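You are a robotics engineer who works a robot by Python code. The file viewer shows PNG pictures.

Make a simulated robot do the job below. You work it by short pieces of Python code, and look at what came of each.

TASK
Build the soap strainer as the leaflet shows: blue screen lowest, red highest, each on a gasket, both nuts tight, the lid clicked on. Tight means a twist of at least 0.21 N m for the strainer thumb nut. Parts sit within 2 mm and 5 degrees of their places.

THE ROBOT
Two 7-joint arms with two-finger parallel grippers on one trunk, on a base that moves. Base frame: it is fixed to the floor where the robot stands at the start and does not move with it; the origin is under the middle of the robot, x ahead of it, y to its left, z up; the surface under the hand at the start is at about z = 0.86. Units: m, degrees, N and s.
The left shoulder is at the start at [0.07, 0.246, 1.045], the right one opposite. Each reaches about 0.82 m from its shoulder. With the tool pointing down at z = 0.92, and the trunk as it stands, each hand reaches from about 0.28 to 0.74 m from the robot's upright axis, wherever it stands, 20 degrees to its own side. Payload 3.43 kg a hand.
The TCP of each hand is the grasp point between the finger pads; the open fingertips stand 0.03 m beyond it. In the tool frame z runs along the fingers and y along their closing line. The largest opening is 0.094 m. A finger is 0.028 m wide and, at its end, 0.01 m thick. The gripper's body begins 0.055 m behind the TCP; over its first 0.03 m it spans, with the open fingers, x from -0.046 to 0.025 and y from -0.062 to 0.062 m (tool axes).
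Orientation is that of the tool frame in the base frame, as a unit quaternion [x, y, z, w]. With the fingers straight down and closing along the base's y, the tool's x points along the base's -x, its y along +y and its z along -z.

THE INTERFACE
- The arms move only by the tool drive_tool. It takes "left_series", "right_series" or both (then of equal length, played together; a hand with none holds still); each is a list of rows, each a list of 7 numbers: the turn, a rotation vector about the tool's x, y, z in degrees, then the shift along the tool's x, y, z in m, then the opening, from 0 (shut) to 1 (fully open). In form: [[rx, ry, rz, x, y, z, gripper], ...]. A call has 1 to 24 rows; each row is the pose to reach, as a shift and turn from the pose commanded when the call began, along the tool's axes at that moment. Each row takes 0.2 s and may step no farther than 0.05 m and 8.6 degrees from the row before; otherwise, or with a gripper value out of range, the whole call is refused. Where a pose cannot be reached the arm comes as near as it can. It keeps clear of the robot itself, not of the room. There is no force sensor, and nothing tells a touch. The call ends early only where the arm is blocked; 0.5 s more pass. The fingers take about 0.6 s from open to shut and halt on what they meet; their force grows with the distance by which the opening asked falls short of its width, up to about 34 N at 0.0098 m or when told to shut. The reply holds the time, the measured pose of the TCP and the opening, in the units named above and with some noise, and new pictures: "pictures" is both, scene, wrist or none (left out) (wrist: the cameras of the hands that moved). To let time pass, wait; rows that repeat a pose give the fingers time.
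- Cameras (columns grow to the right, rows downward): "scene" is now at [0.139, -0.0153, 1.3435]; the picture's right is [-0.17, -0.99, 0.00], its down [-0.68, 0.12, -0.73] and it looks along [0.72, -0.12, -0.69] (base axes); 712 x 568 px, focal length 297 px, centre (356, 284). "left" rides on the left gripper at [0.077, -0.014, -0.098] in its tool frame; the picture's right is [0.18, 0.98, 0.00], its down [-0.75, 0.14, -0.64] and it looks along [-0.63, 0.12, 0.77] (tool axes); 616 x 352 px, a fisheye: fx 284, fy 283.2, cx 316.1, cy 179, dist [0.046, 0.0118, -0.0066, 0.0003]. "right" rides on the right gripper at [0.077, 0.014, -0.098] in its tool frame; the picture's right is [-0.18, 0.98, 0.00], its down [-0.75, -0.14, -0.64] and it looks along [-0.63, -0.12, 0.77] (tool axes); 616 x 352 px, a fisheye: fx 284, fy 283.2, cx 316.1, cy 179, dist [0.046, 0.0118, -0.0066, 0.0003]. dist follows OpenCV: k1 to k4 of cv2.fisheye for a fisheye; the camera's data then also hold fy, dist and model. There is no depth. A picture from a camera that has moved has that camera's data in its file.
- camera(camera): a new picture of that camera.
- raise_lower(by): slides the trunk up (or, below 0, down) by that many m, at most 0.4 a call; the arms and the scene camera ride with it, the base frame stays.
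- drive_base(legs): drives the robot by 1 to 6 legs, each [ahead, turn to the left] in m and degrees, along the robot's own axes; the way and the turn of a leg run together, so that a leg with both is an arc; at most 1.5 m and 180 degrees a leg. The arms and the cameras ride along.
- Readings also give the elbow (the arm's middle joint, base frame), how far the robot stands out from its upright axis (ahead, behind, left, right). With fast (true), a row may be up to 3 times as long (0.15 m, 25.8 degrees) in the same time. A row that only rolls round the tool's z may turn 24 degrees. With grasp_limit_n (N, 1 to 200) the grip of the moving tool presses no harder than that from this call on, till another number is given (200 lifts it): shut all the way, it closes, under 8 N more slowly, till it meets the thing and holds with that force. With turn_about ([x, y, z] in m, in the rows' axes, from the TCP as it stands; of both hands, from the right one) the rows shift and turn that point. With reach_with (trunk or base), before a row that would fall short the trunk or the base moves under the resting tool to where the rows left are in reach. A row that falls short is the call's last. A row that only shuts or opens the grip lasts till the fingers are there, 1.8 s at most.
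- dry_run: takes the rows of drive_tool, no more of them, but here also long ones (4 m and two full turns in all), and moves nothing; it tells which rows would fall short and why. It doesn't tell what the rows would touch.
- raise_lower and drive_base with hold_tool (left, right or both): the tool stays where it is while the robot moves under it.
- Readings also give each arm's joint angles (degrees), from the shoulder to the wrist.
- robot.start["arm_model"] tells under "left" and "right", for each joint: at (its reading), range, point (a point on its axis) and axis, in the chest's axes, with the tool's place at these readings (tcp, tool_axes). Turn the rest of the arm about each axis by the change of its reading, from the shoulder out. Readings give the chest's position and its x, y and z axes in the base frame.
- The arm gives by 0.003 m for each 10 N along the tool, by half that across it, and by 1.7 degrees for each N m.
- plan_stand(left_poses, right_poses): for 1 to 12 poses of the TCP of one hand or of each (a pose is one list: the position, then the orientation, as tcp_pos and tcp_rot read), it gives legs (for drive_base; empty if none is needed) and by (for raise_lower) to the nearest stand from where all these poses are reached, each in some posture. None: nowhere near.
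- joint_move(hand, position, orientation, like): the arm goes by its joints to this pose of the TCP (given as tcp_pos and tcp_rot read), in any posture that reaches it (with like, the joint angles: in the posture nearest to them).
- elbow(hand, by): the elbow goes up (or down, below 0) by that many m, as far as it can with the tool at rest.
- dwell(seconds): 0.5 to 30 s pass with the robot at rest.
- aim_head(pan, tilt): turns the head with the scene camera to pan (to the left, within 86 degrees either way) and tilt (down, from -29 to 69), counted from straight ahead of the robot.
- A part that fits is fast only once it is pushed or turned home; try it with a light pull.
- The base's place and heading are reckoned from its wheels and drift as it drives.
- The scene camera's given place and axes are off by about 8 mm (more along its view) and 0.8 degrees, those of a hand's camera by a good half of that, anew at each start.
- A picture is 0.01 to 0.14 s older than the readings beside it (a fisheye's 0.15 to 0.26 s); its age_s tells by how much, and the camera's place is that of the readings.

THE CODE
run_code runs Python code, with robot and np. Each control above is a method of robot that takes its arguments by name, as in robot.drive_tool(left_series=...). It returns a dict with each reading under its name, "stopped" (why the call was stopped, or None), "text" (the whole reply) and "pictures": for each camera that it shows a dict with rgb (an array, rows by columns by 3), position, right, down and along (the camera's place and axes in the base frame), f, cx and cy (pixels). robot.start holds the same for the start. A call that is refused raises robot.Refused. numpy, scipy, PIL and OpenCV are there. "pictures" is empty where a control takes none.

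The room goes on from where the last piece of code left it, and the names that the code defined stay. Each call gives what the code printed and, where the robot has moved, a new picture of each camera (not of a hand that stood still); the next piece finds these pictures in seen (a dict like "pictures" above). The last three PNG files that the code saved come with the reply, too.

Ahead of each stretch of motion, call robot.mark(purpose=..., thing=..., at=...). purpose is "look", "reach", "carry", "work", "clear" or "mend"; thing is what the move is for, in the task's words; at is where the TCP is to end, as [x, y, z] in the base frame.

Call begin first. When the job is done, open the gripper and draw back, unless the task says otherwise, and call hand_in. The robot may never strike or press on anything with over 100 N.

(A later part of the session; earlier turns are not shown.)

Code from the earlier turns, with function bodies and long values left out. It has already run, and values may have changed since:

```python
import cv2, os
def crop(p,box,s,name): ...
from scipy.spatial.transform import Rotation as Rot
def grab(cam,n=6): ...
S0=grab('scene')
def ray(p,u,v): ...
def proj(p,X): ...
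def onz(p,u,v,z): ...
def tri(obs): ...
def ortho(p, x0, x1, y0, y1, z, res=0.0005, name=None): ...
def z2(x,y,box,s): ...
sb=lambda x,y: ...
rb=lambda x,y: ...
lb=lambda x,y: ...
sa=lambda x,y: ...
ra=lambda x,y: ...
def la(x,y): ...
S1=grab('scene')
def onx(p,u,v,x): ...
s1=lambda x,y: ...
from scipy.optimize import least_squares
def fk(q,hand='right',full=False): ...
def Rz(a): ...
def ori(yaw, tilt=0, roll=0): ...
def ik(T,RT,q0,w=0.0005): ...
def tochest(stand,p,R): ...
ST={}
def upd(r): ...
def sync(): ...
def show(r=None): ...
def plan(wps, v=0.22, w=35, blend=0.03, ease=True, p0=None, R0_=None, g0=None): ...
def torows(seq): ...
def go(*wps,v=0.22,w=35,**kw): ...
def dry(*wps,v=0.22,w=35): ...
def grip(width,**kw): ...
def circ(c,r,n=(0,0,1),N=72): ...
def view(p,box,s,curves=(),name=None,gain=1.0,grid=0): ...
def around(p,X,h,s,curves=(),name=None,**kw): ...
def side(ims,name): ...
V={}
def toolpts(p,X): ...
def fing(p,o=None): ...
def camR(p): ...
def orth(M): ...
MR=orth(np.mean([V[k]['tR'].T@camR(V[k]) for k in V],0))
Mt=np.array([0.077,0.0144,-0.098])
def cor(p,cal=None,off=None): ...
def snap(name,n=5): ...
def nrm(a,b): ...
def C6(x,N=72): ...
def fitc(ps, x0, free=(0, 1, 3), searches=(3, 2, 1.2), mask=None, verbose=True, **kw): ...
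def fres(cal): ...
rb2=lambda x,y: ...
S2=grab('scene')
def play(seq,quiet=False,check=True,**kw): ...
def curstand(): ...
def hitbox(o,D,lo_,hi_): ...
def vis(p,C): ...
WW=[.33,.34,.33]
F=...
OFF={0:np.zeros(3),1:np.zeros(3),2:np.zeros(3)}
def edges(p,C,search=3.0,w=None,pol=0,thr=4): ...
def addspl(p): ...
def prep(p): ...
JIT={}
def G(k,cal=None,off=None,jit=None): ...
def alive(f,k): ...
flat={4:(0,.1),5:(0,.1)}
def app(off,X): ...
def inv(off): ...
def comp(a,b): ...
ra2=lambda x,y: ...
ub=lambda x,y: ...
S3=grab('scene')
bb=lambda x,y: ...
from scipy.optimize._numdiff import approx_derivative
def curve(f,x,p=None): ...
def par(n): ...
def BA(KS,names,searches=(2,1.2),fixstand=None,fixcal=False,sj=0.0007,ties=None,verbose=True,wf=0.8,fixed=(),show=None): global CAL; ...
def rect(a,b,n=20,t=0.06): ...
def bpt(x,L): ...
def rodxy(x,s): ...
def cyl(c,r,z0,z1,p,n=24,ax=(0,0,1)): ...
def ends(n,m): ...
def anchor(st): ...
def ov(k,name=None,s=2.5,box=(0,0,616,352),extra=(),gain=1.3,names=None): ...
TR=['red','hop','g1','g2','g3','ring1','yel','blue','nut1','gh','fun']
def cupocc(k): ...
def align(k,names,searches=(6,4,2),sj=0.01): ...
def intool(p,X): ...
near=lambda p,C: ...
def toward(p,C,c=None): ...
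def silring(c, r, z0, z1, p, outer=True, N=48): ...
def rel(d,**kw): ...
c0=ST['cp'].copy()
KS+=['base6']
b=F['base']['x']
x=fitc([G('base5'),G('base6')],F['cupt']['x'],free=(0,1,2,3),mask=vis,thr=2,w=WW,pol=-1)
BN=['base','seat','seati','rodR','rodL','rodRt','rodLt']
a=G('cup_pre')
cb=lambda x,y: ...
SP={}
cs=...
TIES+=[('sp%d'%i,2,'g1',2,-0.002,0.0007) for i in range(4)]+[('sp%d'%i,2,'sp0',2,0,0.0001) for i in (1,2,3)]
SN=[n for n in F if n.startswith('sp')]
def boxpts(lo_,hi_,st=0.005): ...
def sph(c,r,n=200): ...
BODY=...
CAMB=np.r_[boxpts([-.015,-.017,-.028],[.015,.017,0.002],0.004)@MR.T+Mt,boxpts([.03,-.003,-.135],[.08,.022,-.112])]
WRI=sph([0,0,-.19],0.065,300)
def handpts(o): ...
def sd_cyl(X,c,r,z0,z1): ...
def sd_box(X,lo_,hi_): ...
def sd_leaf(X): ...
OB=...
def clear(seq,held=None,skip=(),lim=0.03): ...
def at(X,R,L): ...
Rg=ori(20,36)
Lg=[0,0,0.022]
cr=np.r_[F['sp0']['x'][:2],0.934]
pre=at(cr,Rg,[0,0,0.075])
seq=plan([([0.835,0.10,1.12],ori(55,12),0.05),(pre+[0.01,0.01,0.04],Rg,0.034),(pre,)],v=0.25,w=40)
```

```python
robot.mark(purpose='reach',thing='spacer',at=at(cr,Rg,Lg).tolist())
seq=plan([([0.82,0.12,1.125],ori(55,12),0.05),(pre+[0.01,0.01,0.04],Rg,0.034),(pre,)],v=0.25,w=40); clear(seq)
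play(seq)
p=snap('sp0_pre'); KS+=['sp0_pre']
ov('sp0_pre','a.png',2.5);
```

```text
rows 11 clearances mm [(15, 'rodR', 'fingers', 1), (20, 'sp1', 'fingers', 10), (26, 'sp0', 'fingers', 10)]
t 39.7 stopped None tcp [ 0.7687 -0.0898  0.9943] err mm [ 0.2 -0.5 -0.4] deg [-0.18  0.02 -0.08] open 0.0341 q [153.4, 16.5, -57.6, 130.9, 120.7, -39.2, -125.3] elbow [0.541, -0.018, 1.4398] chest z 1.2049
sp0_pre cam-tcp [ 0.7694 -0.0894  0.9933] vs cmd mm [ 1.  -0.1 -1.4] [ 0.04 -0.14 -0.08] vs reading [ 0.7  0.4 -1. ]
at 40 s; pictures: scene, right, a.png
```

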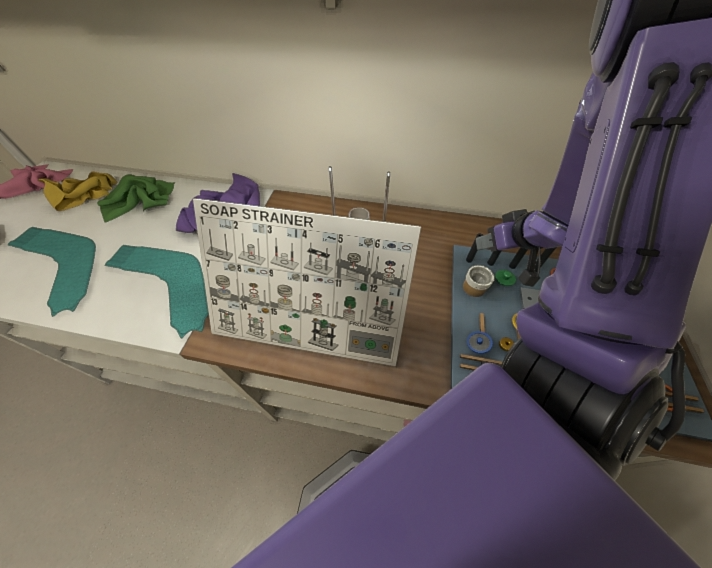

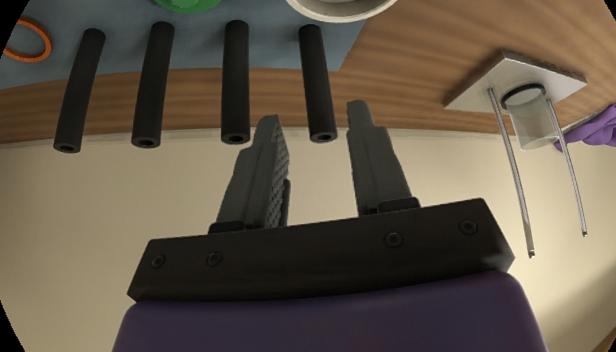

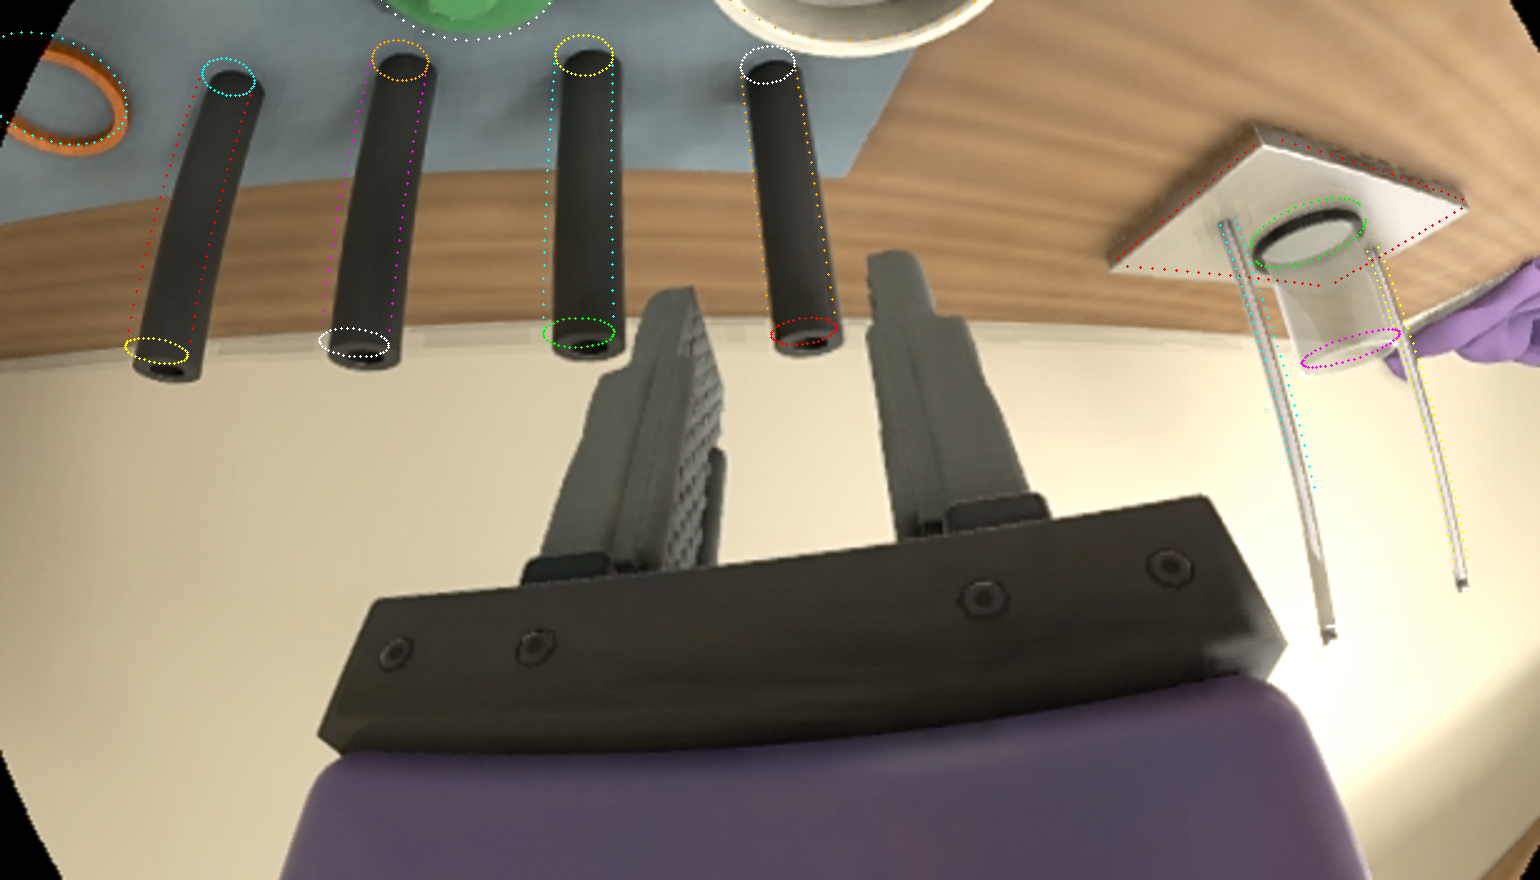

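```python
JIT['sp0_pre']=np.array([-0.002,-0.002,-0.003,0,0,0])
F['seati']['only']=['base1','base2','base3']
align('sp0_pre',SN+['base','g1','fun'],searches=(7,5,3,2))
BA(KS,TR+BN+SN,searches=(3,3,2,1.5,1.2),show=['sp0','sp1','sp2','sp3','base','g1','fun','red'])
ov('sp0_pre','a.png',2.5);
```

```text
align sp0_pre [-2.2 -2.  -2.9] [('sp0', 44, 0.69), ('sp0b', 18, 0.34), ('sp0t', 17, 0.3), ('sp1', 44, 0.63), ('sp1b', 18, 0.43), ('sp2', 44, 0.65), ('sp2b', 18, 0.11), ('sp2t', 17, 0.18), ('sp3', 44, 0.79), ('sp3b', 18, 0.18), ('base', 59, 0.29), ('g1', 28, 0.86)]
CAL [-0.001  -0.0009 -0.0021 -0.23   -0.5365 -0.0053] sd [0.0003 0.0002 0.0004 0.0381 0.0372 0.0657] med 0.15
{0: array([-0.0012, -0.0192, -1.6541]), 1: array([-0.0007, -0.0194, -1.7457])}
  start jit mm [ 0.7  0.3 -0.5] [-0.    0.   -0.02] reading-cam [ 1.5 -0.3 -1.3] cmd-cam [0. 0. 0.] n 746
  cup_pre jit mm [ 0.9 -0.1 -0.5] [-0.02 -0.03  0.01] reading-cam [-0.3 -0.6  0.1] cmd-cam [0. 0. 0.] n 519
  cup_at jit mm [-1.1 -0.   0.5] [0.01 0.   0.  ] reading-cam [ 0.3 -1.6  0.1] cmd-cam [-2.1 -0.8  1.2] n 296
  cup_up jit mm [-0.6 -0.1 -0.2] [ 0.01 -0.    0.  ] reading-cam [-0.4 -1.  -0. ] cmd-cam [11.8 26.6 11.5] n 611
  cup_up3 jit mm [0.3 0.2 1.4] [ 0.03 -0.01 -0.01] reading-cam [ 0.9 -1.1 -0.3] cmd-cam [ 0.6 -0.7  1.6] n 446
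  cup_up4 jit mm [-0.3 -0.2  0.3] [-0.    0.    0.01] reading-cam [ 0.8 -1.  -0.3] cmd-cam [ 0.4 -1.1  2.1] n 423
  A0 jit mm [1.2 0.4 0.2] [-0.01 -0.   -0.02] reading-cam [ 1.4 -1.7  1.6] cmd-cam [13.5 18.9  1.2] n 423
  base1 jit mm [-1.  -1.3 -0.4] [-0.02  0.02 -0.  ] reading-cam [-1.2 -1.  -0. ] cmd-cam [-1.  -1.5  1. ] n 275
  base2 jit mm [0.3 0.8 1.9] [ 0.02 -0.01  0.  ] reading-cam [ 1.4 -0.5  1. ] cmd-cam [-0.2 -0.4  2.2] n 217
  base3 jit mm [ 1.5 -0.3  0.4] [ 0.02 -0.01 -0.  ] reading-cam [ 1.9 -0.2  0.5] cmd-cam [ 2.4 -1.5  2. ] n 198
  base4 jit mm [ 0.3  0.8 -1. ] [-0.02  0.    0.  ] reading-cam [ 0.3 -1.1 -0. ] cmd-cam [ 1.2 -0.9  0.1] n 166
  base5 jit mm [-0.8  0.   0.5] [0. 0. 0.] reading-cam [-0.1 -1.   1.5] cmd-cam [ 0.8 -1.3  3. ] n 171
  base6 jit mm [-0.2 -0.2 -0.7] [-0.  0. -0.] reading-cam [ 1.  -1.8  0.8] cmd-cam [ 1.4 -0.9  2.1] n 215
  sp0_pre jit mm [-1.1 -0.2 -1.9] [-0.02  0.02  0.  ] reading-cam [-0.7 -0.4  1. ] cmd-cam [-1.   0.1  1.4] n 540
  sp0 [ 0.8111 -0.0728  0.8698  0.0085  0.0901] sd mm [0.8 0.6 0.8] []
  sp1 [ 0.8085 -0.1272  0.8698  0.0086  0.0894] sd mm [0.8 0.5 0.8] []
  sp2 [ 0.8059 -0.1819  0.8698  0.0086  0.09  ] sd mm [0.7 0.5 0.8] []
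  sp3 [ 0.8032 -0.2366  0.8698  0.0086  0.0899] sd mm [0.7 0.5 0.8] [('cup_up', 'sp3b', 0.5)]
  base [ 0.8665  0.2327  0.87   -0.159   0.0597  0.0998  0.0681  0.004   0.2036] sd mm [0.4 0.4 0.6] [('start', 'rodL', 0.7), ('base2', 'base', 0.45), ('base6', 'rodLt', 0.66)]
  g1 [ 0.7895 -0.2979  0.8721  0.0262 -0.0189  0.0091] sd mm [0.8 0.6 0.8] [('sp0_pre', 'g1', 0.6)]
  fun [ 0.7207 -0.0779  0.9218  0.0297 -0.0035 -0.0022] sd mm [0.8 0.8 0.9] []
  red [ 0.6082 -0.3386  0.8726  0.0257 -0.0104 -0.0025] sd mm [0.7 0.6 0.8] []
at 40 s; pictures: a.png
```

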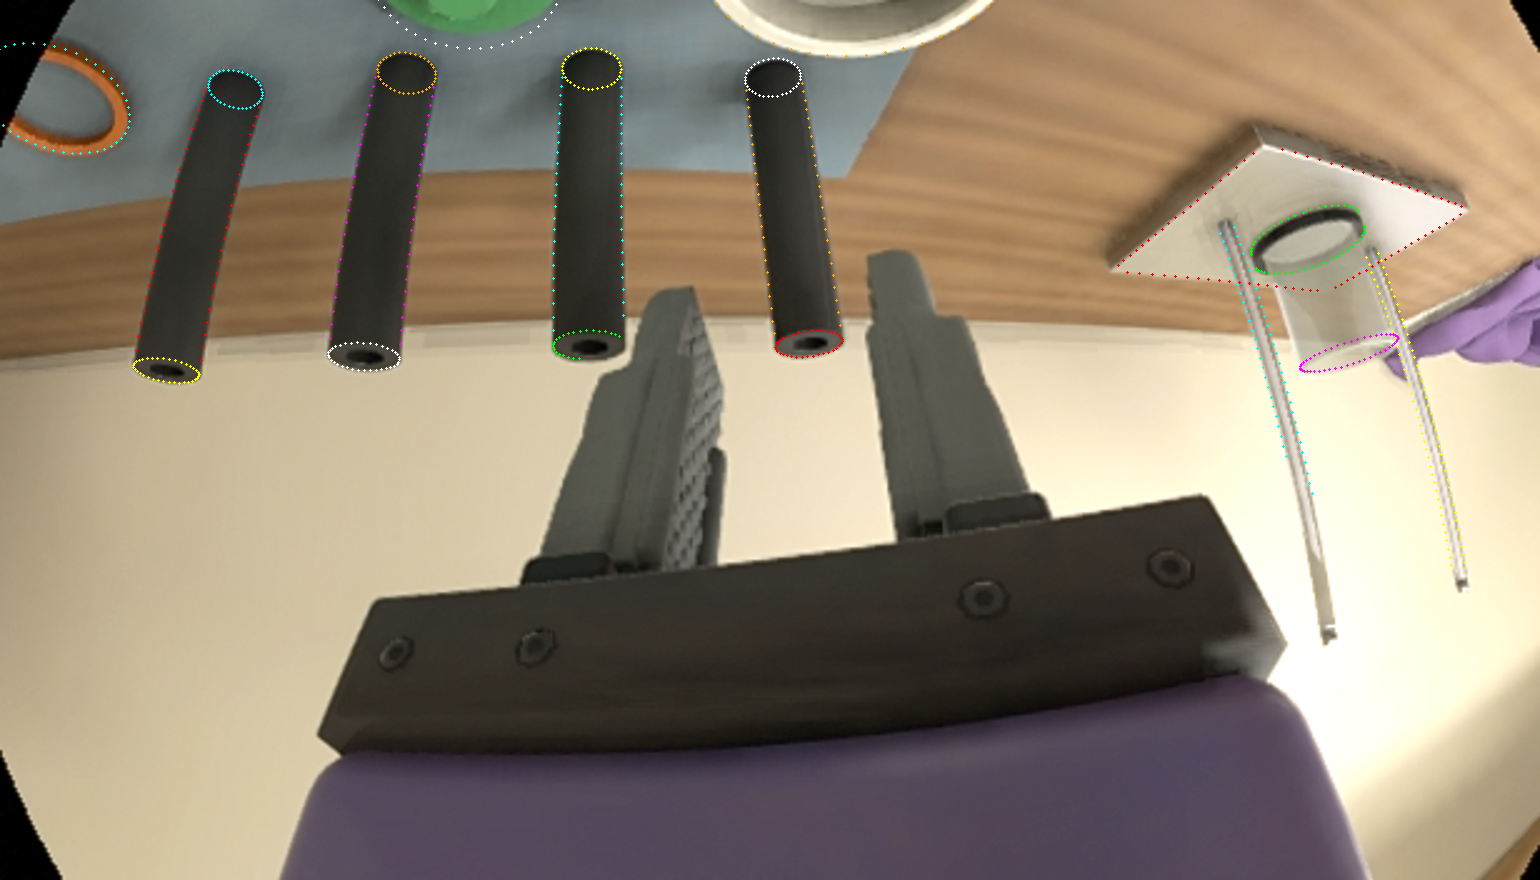

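```python
for i in range(4): F['sp%d'%i]['pri']={3:(0.0087,0.0003)}
TIES=[t for t in TIES if not(t[0].startswith('sp') and t[2]=='g1')]+[('sp0',2,'g1',2,-0.002,0.0007),('sp0',2,'base',2,0,0.0005)]
def bias(k=None):
    k=k or KS[-1]; return G(k)['tp']-V[k]['cp']
def rbias(k=None):
    k=k or KS[-1]; return G(k)['tR']@V[k]['cR'].T
cr=np.r_[F['sp0']['x'][:2],0.937]
b=bias(); print(b)
seq=plan([(at(cr,Rg,Lg)-b,)],v=0.07); clear(seq); play(seq)
p=snap('sp0_at'); KS+=['sp0_at']; JIT['sp0_at']=JIT['sp0_pre']*0.5
align('sp0_at',SN+['base','seat','rodL'],searches=(4,3,2),sj=0.002)
p=G('sp0_at'); print('axis in tool',intool(p,cr))
ov('sp0_at','a.png',2.5,extra=fing(p));
```

```text
[-0.0002 -0.0003 -0.0033]
rows 6 clearances mm [(9, 'sp0', 'fingers', 5), (10, 'sp1', 'fingers', 4)]
t 41.3 stopped None tcp [ 0.7995 -0.0757  0.9573] err mm [ 0.3  1.2 -0.8] deg [-0.18  0.02 -0.08] open 0.0341 q [145.8, 21.9, -50.8, 123.7, 128.0, -38.0, -129.2] elbow [0.5736, -0.0171, 1.4076] chest z 1.2049
sp0_at cam-tcp [ 0.7996 -0.0751  0.9559] vs cmd mm [ 0.4  1.8 -2.2] [ 0.09  0.   -0.06] vs reading [ 0.1  0.6 -1.4]
align sp0_at [-2.4 -1.6  0.7] [('sp0', 44, 0.43), ('sp0b', 14, 0.23), ('sp0t', 17, 0.16), ('sp1', 44, 0.33), ('sp1b', 18, 0.13), ('sp1t', 12, 1.15), ('sp2', 44, 0.29), ('sp2b', 18, 0.08), ('sp2t', 17, 0.07), ('sp3', 39, 0.33), ('sp3b', 18, 0.29), ('base', 59, 0.35), ('seat', 39, 0.65), ('rodL', 72, 1.0)]
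axis in tool [-0.0001 -0.0011  0.0243]
at 41 s; pictures: scene, right, a.png
```

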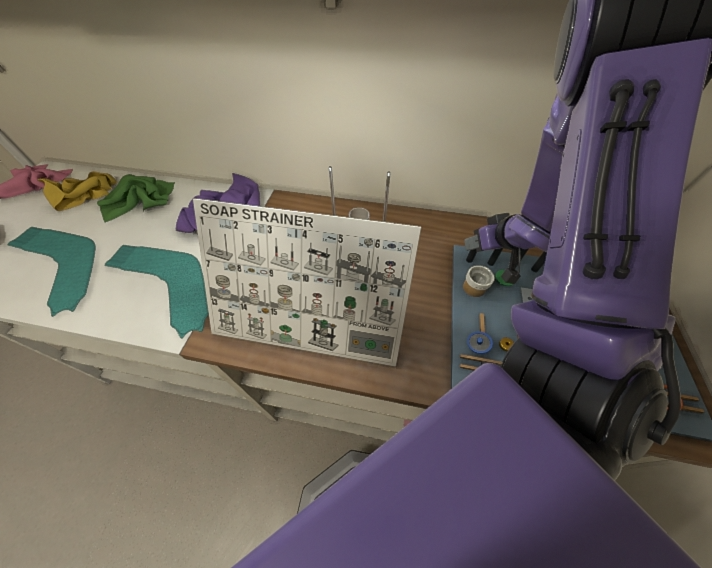

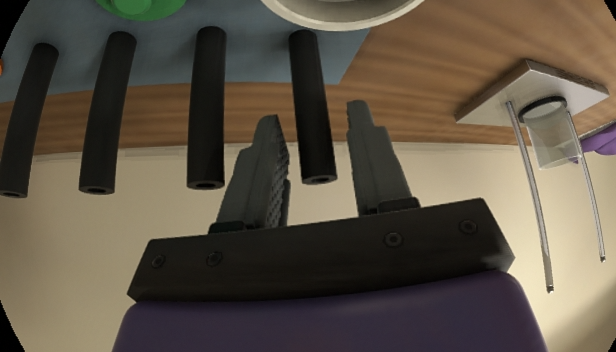

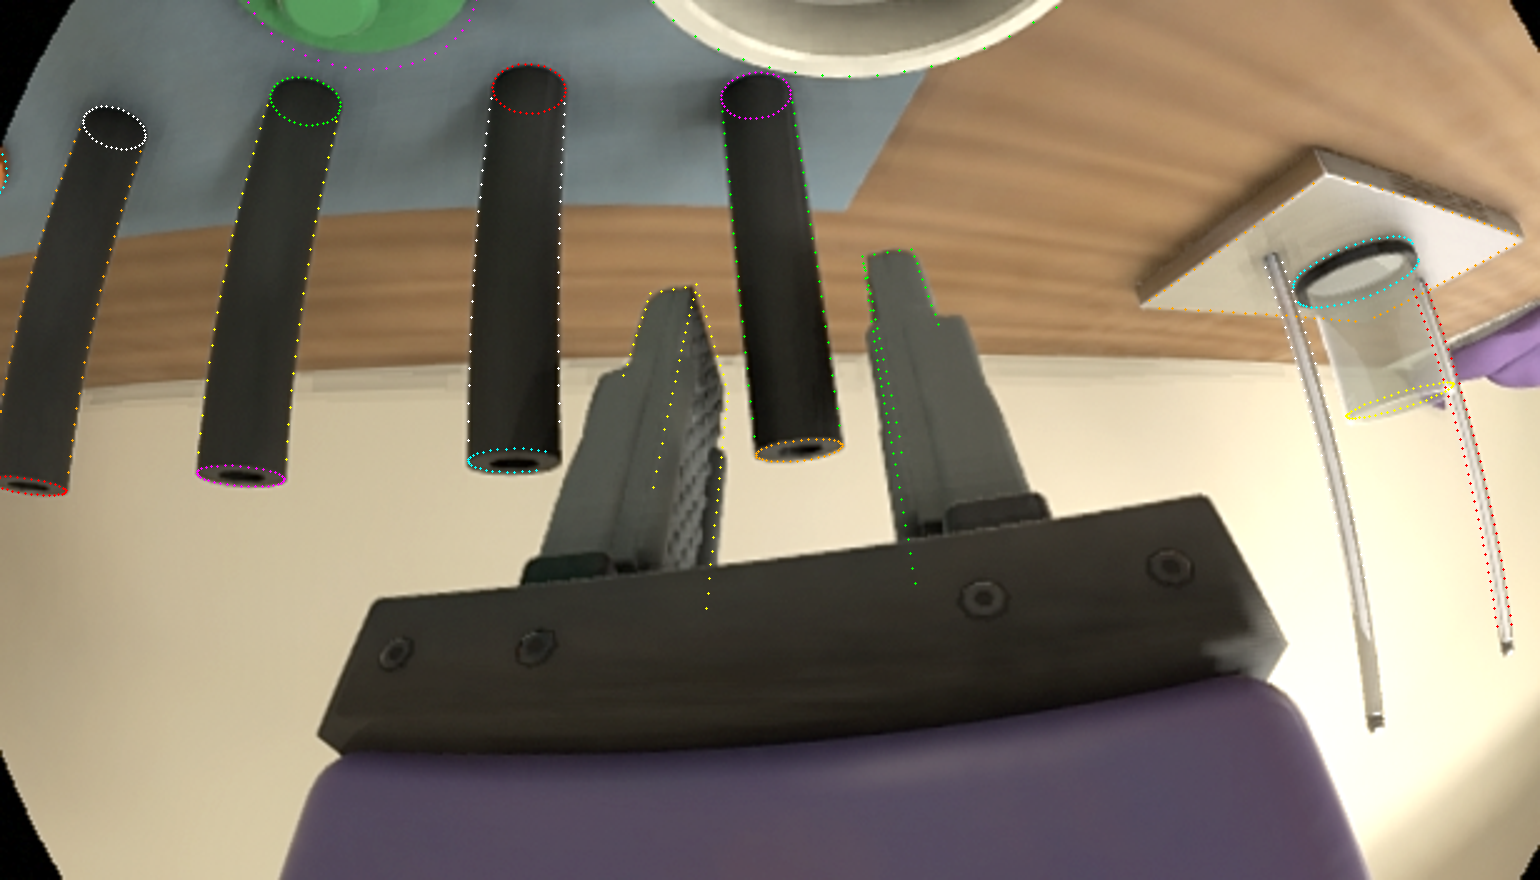

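```python
# use the mean of the two noisy position reports as each view's starting pose
for k,p in V.items():
    if not p.get('avg'):
        d=(p['rp']-p['tp'])/2; p['tp']=p['tp']+d; p['position']=p['position']+d; p['avg']=True
        if k in JIT: JIT[k]=JIT[k]-np.r_[Rz(OFF[p.get('stand',0)][2])@d,0,0,0]
def snap(name,n=5,add=True):
    q=grab('right',n); q['tp']=ST['p'].copy(); q['tR']=ST['R'].copy(); q['o']=ST['o']; prep(q); q['cp']=ST['cp'].copy(); q['cR']=ST['cR'].copy(); q['stand']=ST.get('stand',0)
    d=(q['rp']-q['tp'])/2; q['tp']=q['tp']+d; q['position']=q['position']+d; q['avg']=True
    V[name]=q
    if add: KS.append(name)
    print(name,'tcp',q['tp'],'vs cmd mm',((q['tp']-ST['cp'])*1000).round(1),Rot.from_matrix(q['tR']@ST['cR'].T).as_rotvec(degrees=True).round(2))
    return G(name)
BA(KS,TR+BN+SN,searches=(2,1.5,1.2),show=['sp0','sp1','sp2','sp3','base','g1','fun','red'],sj=0.0006)
p=G('sp0_at'); cr=np.r_[F['sp0']['x'][:2],0.937]; L=intool(p,cr); print('axis in tool',L)
```

```text
CAL [-0.0008 -0.0009 -0.0024 -0.1929 -0.5466 -0.0663] sd [0.0002 0.0002 0.0004 0.0339 0.0346 0.0529] med 0.119
{0: array([-0.0003, -0.0198, -1.6581]), 1: array([-0.0002, -0.0196, -1.7457])}
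  start jit mm [ 0.2  0.1 -0.1] [ 0.   -0.   -0.01] reading-cam [ 0.7 -0.1 -0.7] cmd-cam [0. 0. 0.] n 744
  cup_pre jit mm [ 1.1 -0.4 -0.3] [-0.02 -0.03  0.01] reading-cam [-0.1 -0.3  0. ] cmd-cam [0. 0. 0.] n 532
  cup_at jit mm [-1.   0.2  0.5] [0.02 0.   0.  ] reading-cam [ 0.1 -0.8  0.1] cmd-cam [-2.3 -0.   1.2] n 296
  cup_up jit mm [-0.3  0.1 -0. ] [ 0.01 -0.01  0.  ] reading-cam [-0.2 -0.5 -0. ] cmd-cam [12.  27.1 11.5] n 613
  cup_up3 jit mm [0.2 0.2 1.6] [ 0.03 -0.01 -0.02] reading-cam [ 0.5 -0.5 -0.2] cmd-cam [ 0.2 -0.1  1.7] n 448
  cup_up4 jit mm [-0.2 -0.2  0.5] [-0.01  0.    0.02] reading-cam [ 0.4 -0.5 -0.1] cmd-cam [ 0.  -0.6  2.3] n 422
  A0 jit mm [ 1.3  0.4 -0.3] [-0.01 -0.   -0.02] reading-cam [ 0.7 -0.9  0.8] cmd-cam [12.8 19.7  0.4] n 411
  base1 jit mm [-0.3 -1.2 -0. ] [-0.02  0.01 -0.01] reading-cam [-0.6 -0.5 -0. ] cmd-cam [-0.4 -1.   1. ] n 278
  base2 jit mm [-0.   0.6  1.4] [ 0.02 -0.    0.  ] reading-cam [ 0.7 -0.2  0.5] cmd-cam [-0.9 -0.1  1.7] n 213
  base3 jit mm [ 0.9 -0.6  0.3] [ 0.02 -0.   -0.  ] reading-cam [ 0.9 -0.1  0.3] cmd-cam [ 1.5 -1.4  1.8] n 197
  base4 jit mm [ 0.4  1.  -0.7] [-0.02  0.   -0.  ] reading-cam [ 0.1 -0.6 -0. ] cmd-cam [ 1.  -0.3  0.1] n 167
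  base5 jit mm [-0.5  0.1  0. ] [0.   0.01 0.  ] reading-cam [-0.1 -0.5  0.7] cmd-cam [ 0.8 -0.8  2.2] n 171
  base6 jit mm [-0.5  0.2 -0.5] [ 0.    0.01 -0.  ] reading-cam [ 0.5 -0.9  0.4] cmd-cam [0.9 0.  1.7] n 217
  sp0_pre jit mm [ 0.1  0.3 -2.3] [-0.02  0.03 -0.  ] reading-cam [-0.4 -0.2  0.5] cmd-cam [-0.6  0.3  0.9] n 536
  sp0_at jit mm [-1.3 -0.9 -0.1] [-0.04  0.01  0.  ] reading-cam [-0.1 -0.3  0.7] cmd-cam [-0.4 -1.5  1.5] n 496
  sp0 [ 0.8128 -0.0724  0.8694  0.0088  0.0902] sd mm [0.5 0.4 0.5] []
  sp1 [ 0.8101 -0.1272  0.8695  0.0088  0.0902] sd mm [0.5 0.4 0.5] []
  sp2 [ 0.8074 -0.182   0.8694  0.0088  0.0902] sd mm [0.5 0.4 0.5] []
  sp3 [ 0.8047 -0.237   0.8694  0.0088  0.0903] sd mm [0.5 0.4 0.5] []
  base [ 0.8668  0.2324  0.87   -0.1202  0.0598  0.1     0.0682  0.004   0.2038] sd mm [0.3 0.4 0.5] [('start', 'rodL', 0.7), ('base2', 'base', 0.53), ('base6', 'rodLt', 0.58)]
  g1 [ 0.7905 -0.2986  0.8725  0.0263 -0.0187  0.0102] sd mm [0.6 0.5 0.6] []
  fun [ 0.722  -0.0777  0.9213  0.0299 -0.0107 -0.0025] sd mm [0.6 0.5 0.7] []
  red [ 0.6092 -0.3396  0.8726  0.0257 -0.0107 -0.0016] sd mm [0.6 0.5 0.7] []
axis in tool [-0.0006 -0.0013  0.0246]
at 41 s; pictures: none, as the robot has not moved
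```

```python
pc=ST['cp']+ST['cR']@[0,-0.0009,0]
play([(pc,ST['cR'],0.026/0.094),(pc,ST['cR'],0.0)],grasp_limit_n=10)
for n in('sp0','sp0b','sp0t'): F[n]['t1']='sp0_at'
p=snap('sp0_grip'); JIT['sp0_grip']=JIT['sp0_at'].copy()
align('sp0_grip',SN+['base','seat','rodL'],searches=(3,2,1.2),sj=0.002)
def tube(x,p,L=0.09,r=0.009):
    ax=nrm(x[3],x[4]); c=np.array(x[:3])
    B=circ(c,r,ax,N=40);T=circ(c+ax*L,r,ax,N=40)
    mb=((p['position']-B)*(B-c)).sum(1)>0; mt=((p['position']-T)*(T-c-ax*L)).sum(1)<0
    return [(cyl(c,r,0.003,L-0.003,p,30,ax),ends(30,2)),(B,mb),(T,mt)]
def fitm(ps,model,x0,sc,pri=None,searches=(3,2,1.2),w=WW,pol=1,usevis=True,thr=4):
    if isinstance(ps,dict): ps=[ps]
    x=np.array(x0,float);sc=np.array(sc);x00=x.copy()
    for s in searches:
        E=[]
        for p in ps:
            row=[]
            for it in model(x,p):
                C,m=it[:2]; o=dict(w=w,pol=pol,thr=thr); o.update(it[2] if len(it)>2 else {})
                e,n,ok=edges(p,C,s,**o); row.append((e,n,ok&m&(vis(p,C) if usevis else True)))
            E.append(row)
        def f(d):
            y=x+d*sc
            r_=[np.sum((proj(p,it[0])-e)*n,1)[ok] for p,row in zip(ps,E) for it,(e,n,ok) in zip(model(y,p),row)]
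            return np.concatenate(r_)
        d=np.zeros(len(x))
        for it_ in range(4):
            r0=f(d); cs=max(.3,s/3) if it_<1 else .35; W=1/.6/np.sqrt(1+(r0/cs)**2)
            g=lambda z:np.r_[f(z)*W,(x+z*sc-x00)/(np.array(pri) if pri is not None else sc*20)]
            J=approx_derivative(g,d,abs_step=1e-3); d=d-np.linalg.solve(J.T@J,J.T@g(d))
        r0=f(d); x=x+d*sc
    print('fit',x,'sd',np.sqrt(np.diag(np.linalg.inv(J.T@J)))*sc,'n',len(r0),'med',np.median(np.abs(r0)).round(2),'inl',(np.abs(r0)<.5).mean().round(2))
    return x
p=G('sp0_grip')
x=fitm(p,lambda x,p:tube(x,p,0.0902,0.0088),np.r_[F['sp0']['x'][:3],0,0],[1e-3]*3+[1,1],pri=[.002,.002,.0003,2,2])
H={'bot':intool(p,x[:3]),'ax':nrm(x[3],x[4])@p['tR']}; print(H, intool(p,x[:3]+nrm(x[3],x[4])*0.068))
view(p,(240,10,400,210),5,[c[m] for c,m in tube(x,p,0.0902,0.0088)],'a.png',gain=1.8);
```

```text
t 42.8 stopped None tcp [ 0.8007 -0.0771  0.9566] err mm [ 1.2  0.6 -1.5] deg [-0.18  0.02 -0.08] open 0.0204 q [145.9, 22.0, -51.1, 123.4, 127.3, -37.9, -128.8] elbow [0.5736, -0.0171, 1.4076] chest z 1.2049
sp0_grip tcp [ 0.8004 -0.0764  0.9562] vs cmd mm [ 0.9  1.3 -1.9] [-0.03  0.04 -0.06]
align sp0_grip [-0.2 -0.6 -1.5] [('sp1', 44, 0.09), ('sp1b', 18, 0.1), ('sp1t', 17, 0.19), ('sp2', 44, 0.1), ('sp2b', 18, 0.05), ('sp2t', 17, 0.11), ('sp3', 37, 0.09), ('sp3b', 18, 0.01), ('base', 59, 0.19), ('seat', 38, 0.56), ('rodL', 69, 0.2)]
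fit [ 0.8129 -0.0724  0.8695  0.1088 -0.1222] sd [0.0002 0.0001 0.0002 0.8486 0.2026] n 76 med 0.1 inl 1.0
{'bot': array([0.0392, 0.    , 0.0769]), 'ax': array([-0.5882, -0.0025, -0.8087])} [-0.0008 -0.0001  0.0219]
at 43 s; pictures: scene, right, a.png
```

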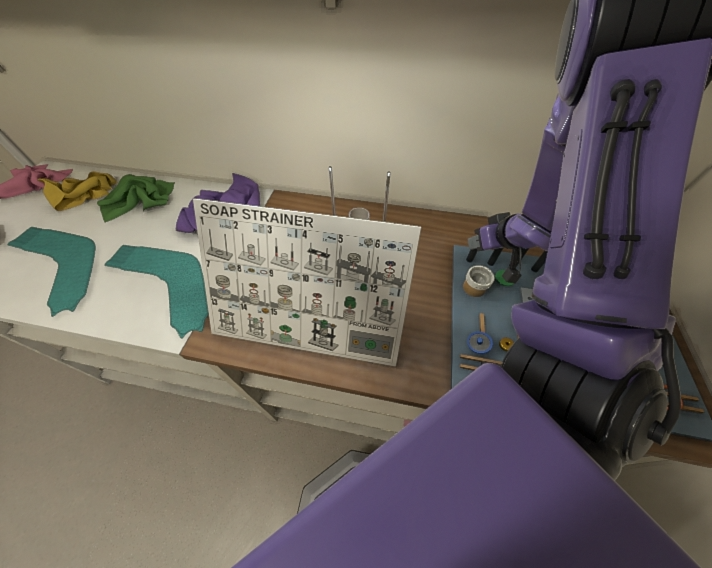

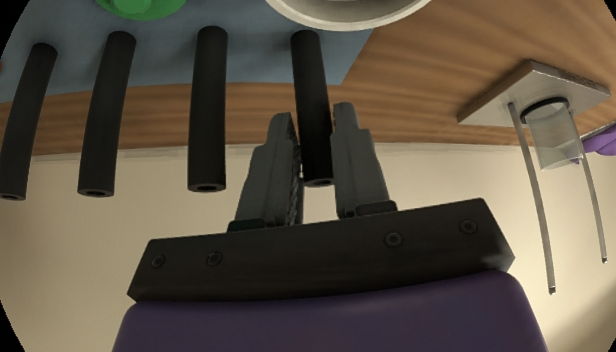

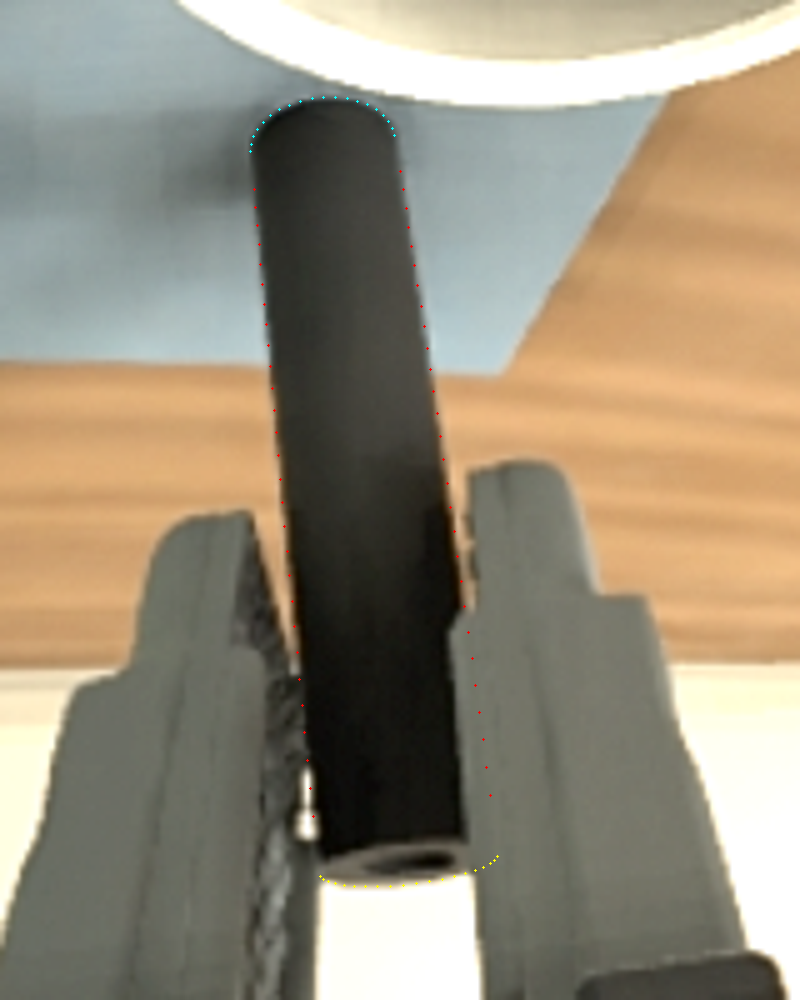

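```python
robot.mark(purpose='mend',thing='spacer',at=(ST['cp']+[0,0,0.008]).tolist())
p=G('sp0_grip'); Lg=[0,0,0.024]
cr=np.r_[F['sp0']['x'][:2],0.8695+0.0755]
d=at(cr,Rg,Lg)-p['tp']; print(d)
pc=ST['cp']+d
play([(ST['cp'],ST['cR'],0.027/0.094),(ST['cp'],ST['cR'],0.027/0.094),(ST['cp']+d/2,ST['cR'],0.027/0.094),(pc,ST['cR'],0.027/0.094),(pc,ST['cR'],0.027/0.094),(pc,ST['cR'],0.0)],grasp_limit_n=10)
p=snap('sp0_grip2'); JIT['sp0_grip2']=JIT['sp0_grip'].copy()
align('sp0_grip2',SN+['base','seat','rodL'],searches=(3,2,1.2),sj=0.002)
p=G('sp0_grip2')
x=fitm(p,lambda x,p:tube(x,p,0.0902,0.0088),np.r_[F['sp0']['x'][:3],0,0],[1e-3]*3+[1,1],pri=[.002,.002,.0003,2,2])
H={'bot':intool(p,x[:3]),'ax':nrm(x[3],x[4])@p['tR']}; print(H, intool(p,x[:3]+nrm(x[3],x[4])*0.0755))
view(p,(240,10,400,210),5,[c[m] for c,m in tube(x,p,0.0902,0.0088)],'a.png',gain=1.8);
```

```text
[-0.0007 -0.0001  0.0097]
t 45.4 stopped None tcp [ 0.7979 -0.0767  0.9658] err mm [-0.9  1.2 -2. ] deg [-0.18  0.02 -0.08] open 0.0164 q [147.5, 20.7, -52.0, 124.4, 125.4, -37.5, -127.2] elbow [0.569, -0.0153, 1.4155] chest z 1.2049
sp0_grip2 tcp [ 0.7978 -0.0764  0.9659] vs cmd mm [-0.9  1.5 -1.8] [ 0.04  0.07 -0.05]
align sp0_grip2 [ 0.4 -0.7 -1. ] [('sp1', 44, 0.1), ('sp1b', 18, 0.1), ('sp1t', 17, 0.11), ('sp2', 44, 0.1), ('sp2b', 18, 0.0), ('sp2t', 17, 0.11), ('sp3', 42, 0.1), ('sp3b', 18, 0.15), ('sp3t', 13, 0.1), ('base', 59, 0.2), ('seat', 38, 0.51), ('rodL', 68, 0.11)]
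fit [ 0.8123 -0.0725  0.8695 -0.2     0.2273] sd [0.0002 0.0001 0.0002 0.7024 0.2552] n 63 med 0.1 inl 1.0
{'bot': array([ 0.0441, -0.0006,  0.0859]), 'ax': array([-0.5854,  0.006 , -0.8107])} [-0.0001 -0.0002  0.0247]
at 45 s; pictures: scene, right, a.png
```

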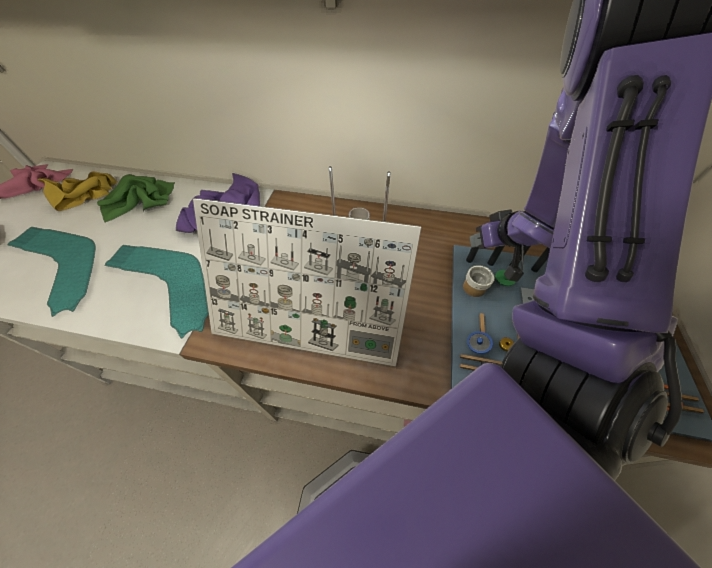

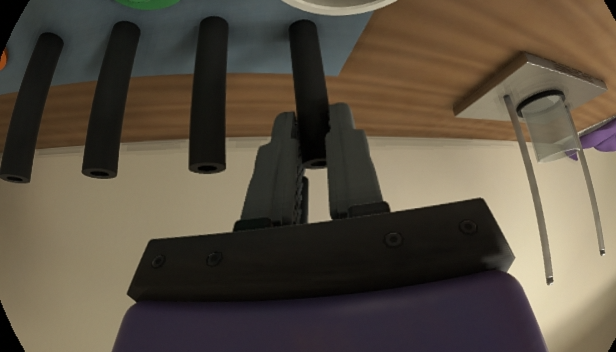

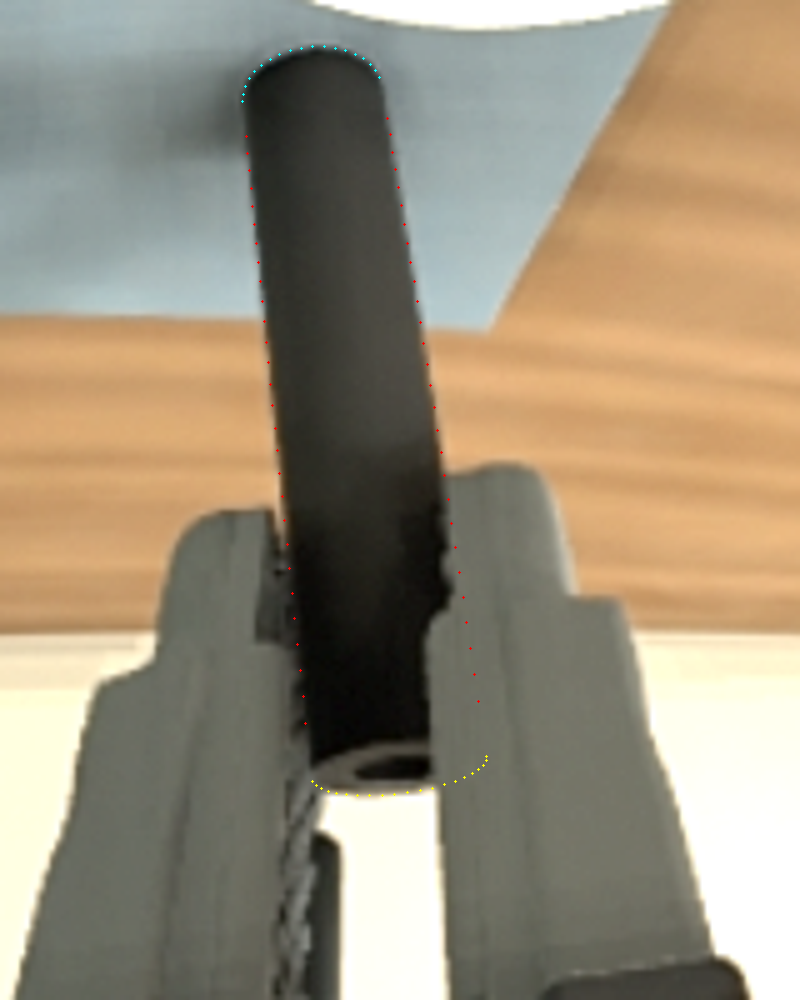

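```python
def tubepts(H): return np.concatenate([circ(H['bot']+H['ax']*s,0.009,H['ax'],N=12) for s in np.linspace(0,0.09,12)])
OB.pop('sp0')
Rp=ori(48,36); rod=rodxy(F['base']['x'],1); tip=rod+[0,0,F['base']['x'][8]]; print(tip)
b=np.array([-0.0004,0.0005,-0.002])
c0=ST['cp'].copy()
w1=at(tip+[-0.012,-0.04,0.013],Rp,H['bot'])-b
seq=plan([(c0+[0,0,0.07],None,None,0.14),(at([0.83,0.03,1.075],ori(32,36),H['bot']),ori(32,36)),(at([0.845,0.13,1.092],ori(42,36),H['bot']),ori(42,36)),(w1,Rp,None,0.16)],v=0.22)
clear(seq,held=tubepts(H),skip=['mat'])
print(robot.dry_run(right_series=torows(seq))['text'])
```

```text
[0.867  0.3006 1.0739]
rows 15 clearances mm [(15, 'lamp', 'wrist', 13), (19, 'rodR', 'held', 10), (19, 'sp1', 'fingers', 0)]
every row is in reach
at 45 s; pictures: scene
```

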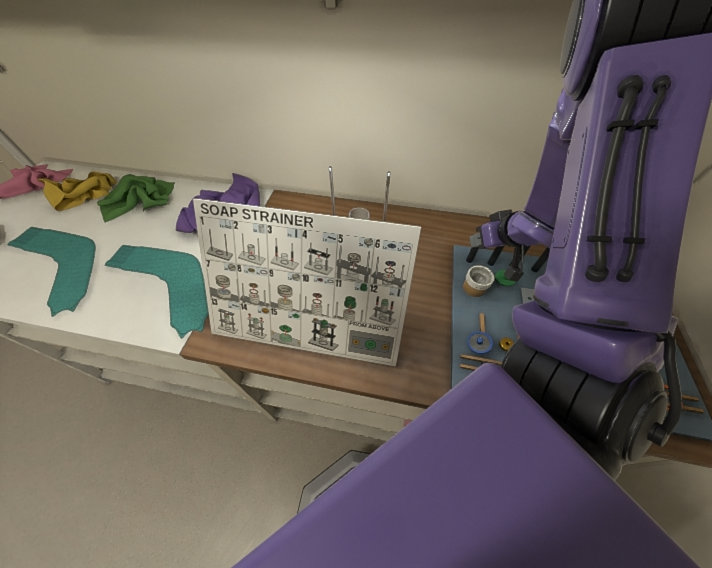

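```python
def sprep(p,stand):
    p['f32']=cv2.GaussianBlur(p['rgb'].astype(np.float32),(0,0),0.6); addspl(p); p['stand']=stand; return p
for p,s in((S0,0),(S1,0),(S2,0),(S3,2)): sprep(p,s)
SC=np.zeros(6)
def SG(p,c=None):
    c=SC if c is None else c; q=dict(p); R=orth(camR(p)); off=OFF[p['stand']]
    pos=app(off,p['position']+R@c[:3]); R=Rz(off[2])@R@Rot.from_rotvec(c[3:],degrees=True).as_matrix()
    q['position']=pos; q['right'],q['down'],q['along']=R.T; return q
top=lambda n:np.array(F[n]['x'][:3])+[0,0,F[n]['x'][4]]
b_=F['base']['x']; tipR=rodxy(b_,-1)+[0,0,b_[8]]; tipL=rodxy(b_,1)+[0,0,b_[8]]
so_=[(S0,z2(360,533,(300,190),5),F['nut1']['x'][:3]),(S0,z2(462,89,(300,190),5),top('sp3')),(S0,z2(357,95,(300,190),5),top('sp2')),(S0,z2(252,102,(300,190),5),top('sp1')),(S0,z2(144,109,(300,190),5),top('sp0')),(S0,z2(565,234,(300,190),5),F['g1']['x'][:3]),(S0,z2(845,199,(300,190),5),F['g2']['x'][:3]),(S0,z2(664,437,(300,190),5),F['hop']['x'][:3]),(S0,z2(183,276,(300,190),5),F['fun']['x'][:3]),(S0,z2(1062,560,(300,190),5),F['g3']['x'][:3]),
(S1,z2(530,1035,(310,140),6),tipR),(S1,z2(984,761,(0,0),2),top('sp0')),(S1,z2(1037,771,(0,0),2),top('sp1')),(S1,z2(1093,783,(0,0),2),top('sp2')),(S1,z2(1153,795,(0,0),2),top('sp3')),(S1,z2(1209,887,(0,0),2),F['g1']['x'][:3]),(S1,z2(1079,1025,(0,0),2),F['nut1']['x'][:3]),(S1,z2(993,845,(0,0),2),F['fun']['x'][:3]),
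(S3,z2(320,136,(290,150),8),tipL),(S3,z2(790,177,(290,150),8),tipR),
(S2,z2(346,321,(0,0),2),top('sp0')),(S2,z2(494,276,(0,0),2),top('sp3')),(S2,z2(563,332,(0,0),2),F['g1']['x'][:3]),(S2,z2(779,407,(0,0),2),F['g3']['x'][:3]),(S2,z2(515,480,(0,0),2),F['nut1']['x'][:3])]
fr=lambda c:np.concatenate([proj(SG(p,c),X)-uv for p,uv,X in so_])
s_=least_squares(lambda c:np.r_[fr(c)/.5,c/([.008]*3+[.6]*3)],np.zeros(6),x_scale=[1e-3]*3+[.2]*3); SC=s_.x; print(SC,fr(SC).round(1).reshape(-1,2).T)
q1=SG(S1); s1=lambda x,y:(q1,)+z2(x,y,(0,0),2)
for x in (0.8,0.85,0.9): print(x,'edge under',onx(*s1(1100,302),x),'lamp low',onx(*s1(1100,333),x),onx(*s1(620,342),x),'leaf',onx(*s1(665,306),x),onx(*s1(396,320),x))
print('wrist top',onx(*s1(760,293),0.554))
```

```text
[-0.0039  0.0033  0.006   0.4127 -0.474  -0.1047] [[ 0.4  0.2  0.2 -0.2 -0.2  0.1 -0.1  0.  -0.   0.3 -0.1  0.1  0.1  0.1 -0.1 -0.7 -0.1 -0.2  0.2  0.1  0.  -0.2  0.2 -0.5  0.3]
 [-0.2 -0.3  0.1  0.3  0.5 -0.4 -0.5  0.1  0.1 -1.   1.3  0.   0.5  0.2  0.3 -0.6  0.7 -0.5  0.6  0.3  0.5 -0.2 -0.3 -1.1 -0.5]]
0.8 edge under [ 0.8    -0.1034  1.4475] lamp low [ 0.8    -0.1077  1.422 ] [0.8    0.3675 1.4237] leaf [0.8    0.3112 1.4592] [0.8    0.6853 1.4562]
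0.85 edge under [ 0.85   -0.1142  1.4526] lamp low [ 0.85   -0.1188  1.4251] [0.85   0.3931 1.4269] leaf [0.85   0.3324 1.4652] [0.85   0.7353 1.4619]
0.9 edge under [ 0.9    -0.1249  1.4576] lamp low [ 0.9    -0.13    1.4281] [0.9    0.4186 1.4301] leaf [0.9    0.3536 1.4711] [0.9    0.7853 1.4676]
wrist top [0.554  0.1411 1.4353]
at 45 s; pictures: none, as the robot has not moved
```

```python
robot.mark(purpose='carry',thing='spacer',at=at(rod,Rp,H['bot']).tolist())
play(seq)
p=snap('sp0_h1')
def heldfit(k,H,pri=[.0015,.0015,.0005,1.5,1.5]):
    p=G(k); B=toolpts(p,H['bot']); a=p['tR']@H['ax']
    x=fitm(p,lambda x,p:tube(x,p,0.0902,0.0088),np.r_[B,np.degrees(np.arctan(a[:2]/a[2]))],[1e-3]*3+[1,1],pri=pri)
    H2={'bot':intool(p,x[:3]),'ax':nrm(x[3],x[4])@p['tR']}; print(H2,'shift mm',((H2['bot']-H['bot'])*1000).round(2)); return H2,x
H1,x=heldfit('sp0_h1',H)
ov('sp0_h1','a.png',5,(180,0,460,190),extra=[c[m] for c,m in tube(x,G('sp0_h1'),0.0902,0.0088)],names=['rodL','rodR','rodLt','rodRt'],gain=1.2);
```

```text
t 48.9 stopped None tcp [0.8454 0.2515 1.1838] err mm [ 0.4  2.  -0.5] deg [-0.29  0.19 -0.06] open 0.0164 q [148.7, -14.7, -35.0, 94.0, 78.1, -53.9, -46.8] elbow [0.4518, 0.1233, 1.4333] chest z 1.2051
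sp0_h1 tcp [0.8452 0.2523 1.1834] vs cmd mm [ 0.2  2.8 -0.9] [-0.14  0.26 -0.03]
fit [ 0.8552  0.2628  1.088  -0.1082  0.1933] sd [0.0002 0.0002 0.0003 0.6088 0.5562] n 63 med 0.1 inl 1.0
{'bot': array([ 0.0439, -0.0006,  0.0859]), 'ax': array([-0.5849,  0.0054, -0.8111])} shift mm [-0.12  0.02 -0.02]
at 49 s; pictures: scene, right, a.png
```

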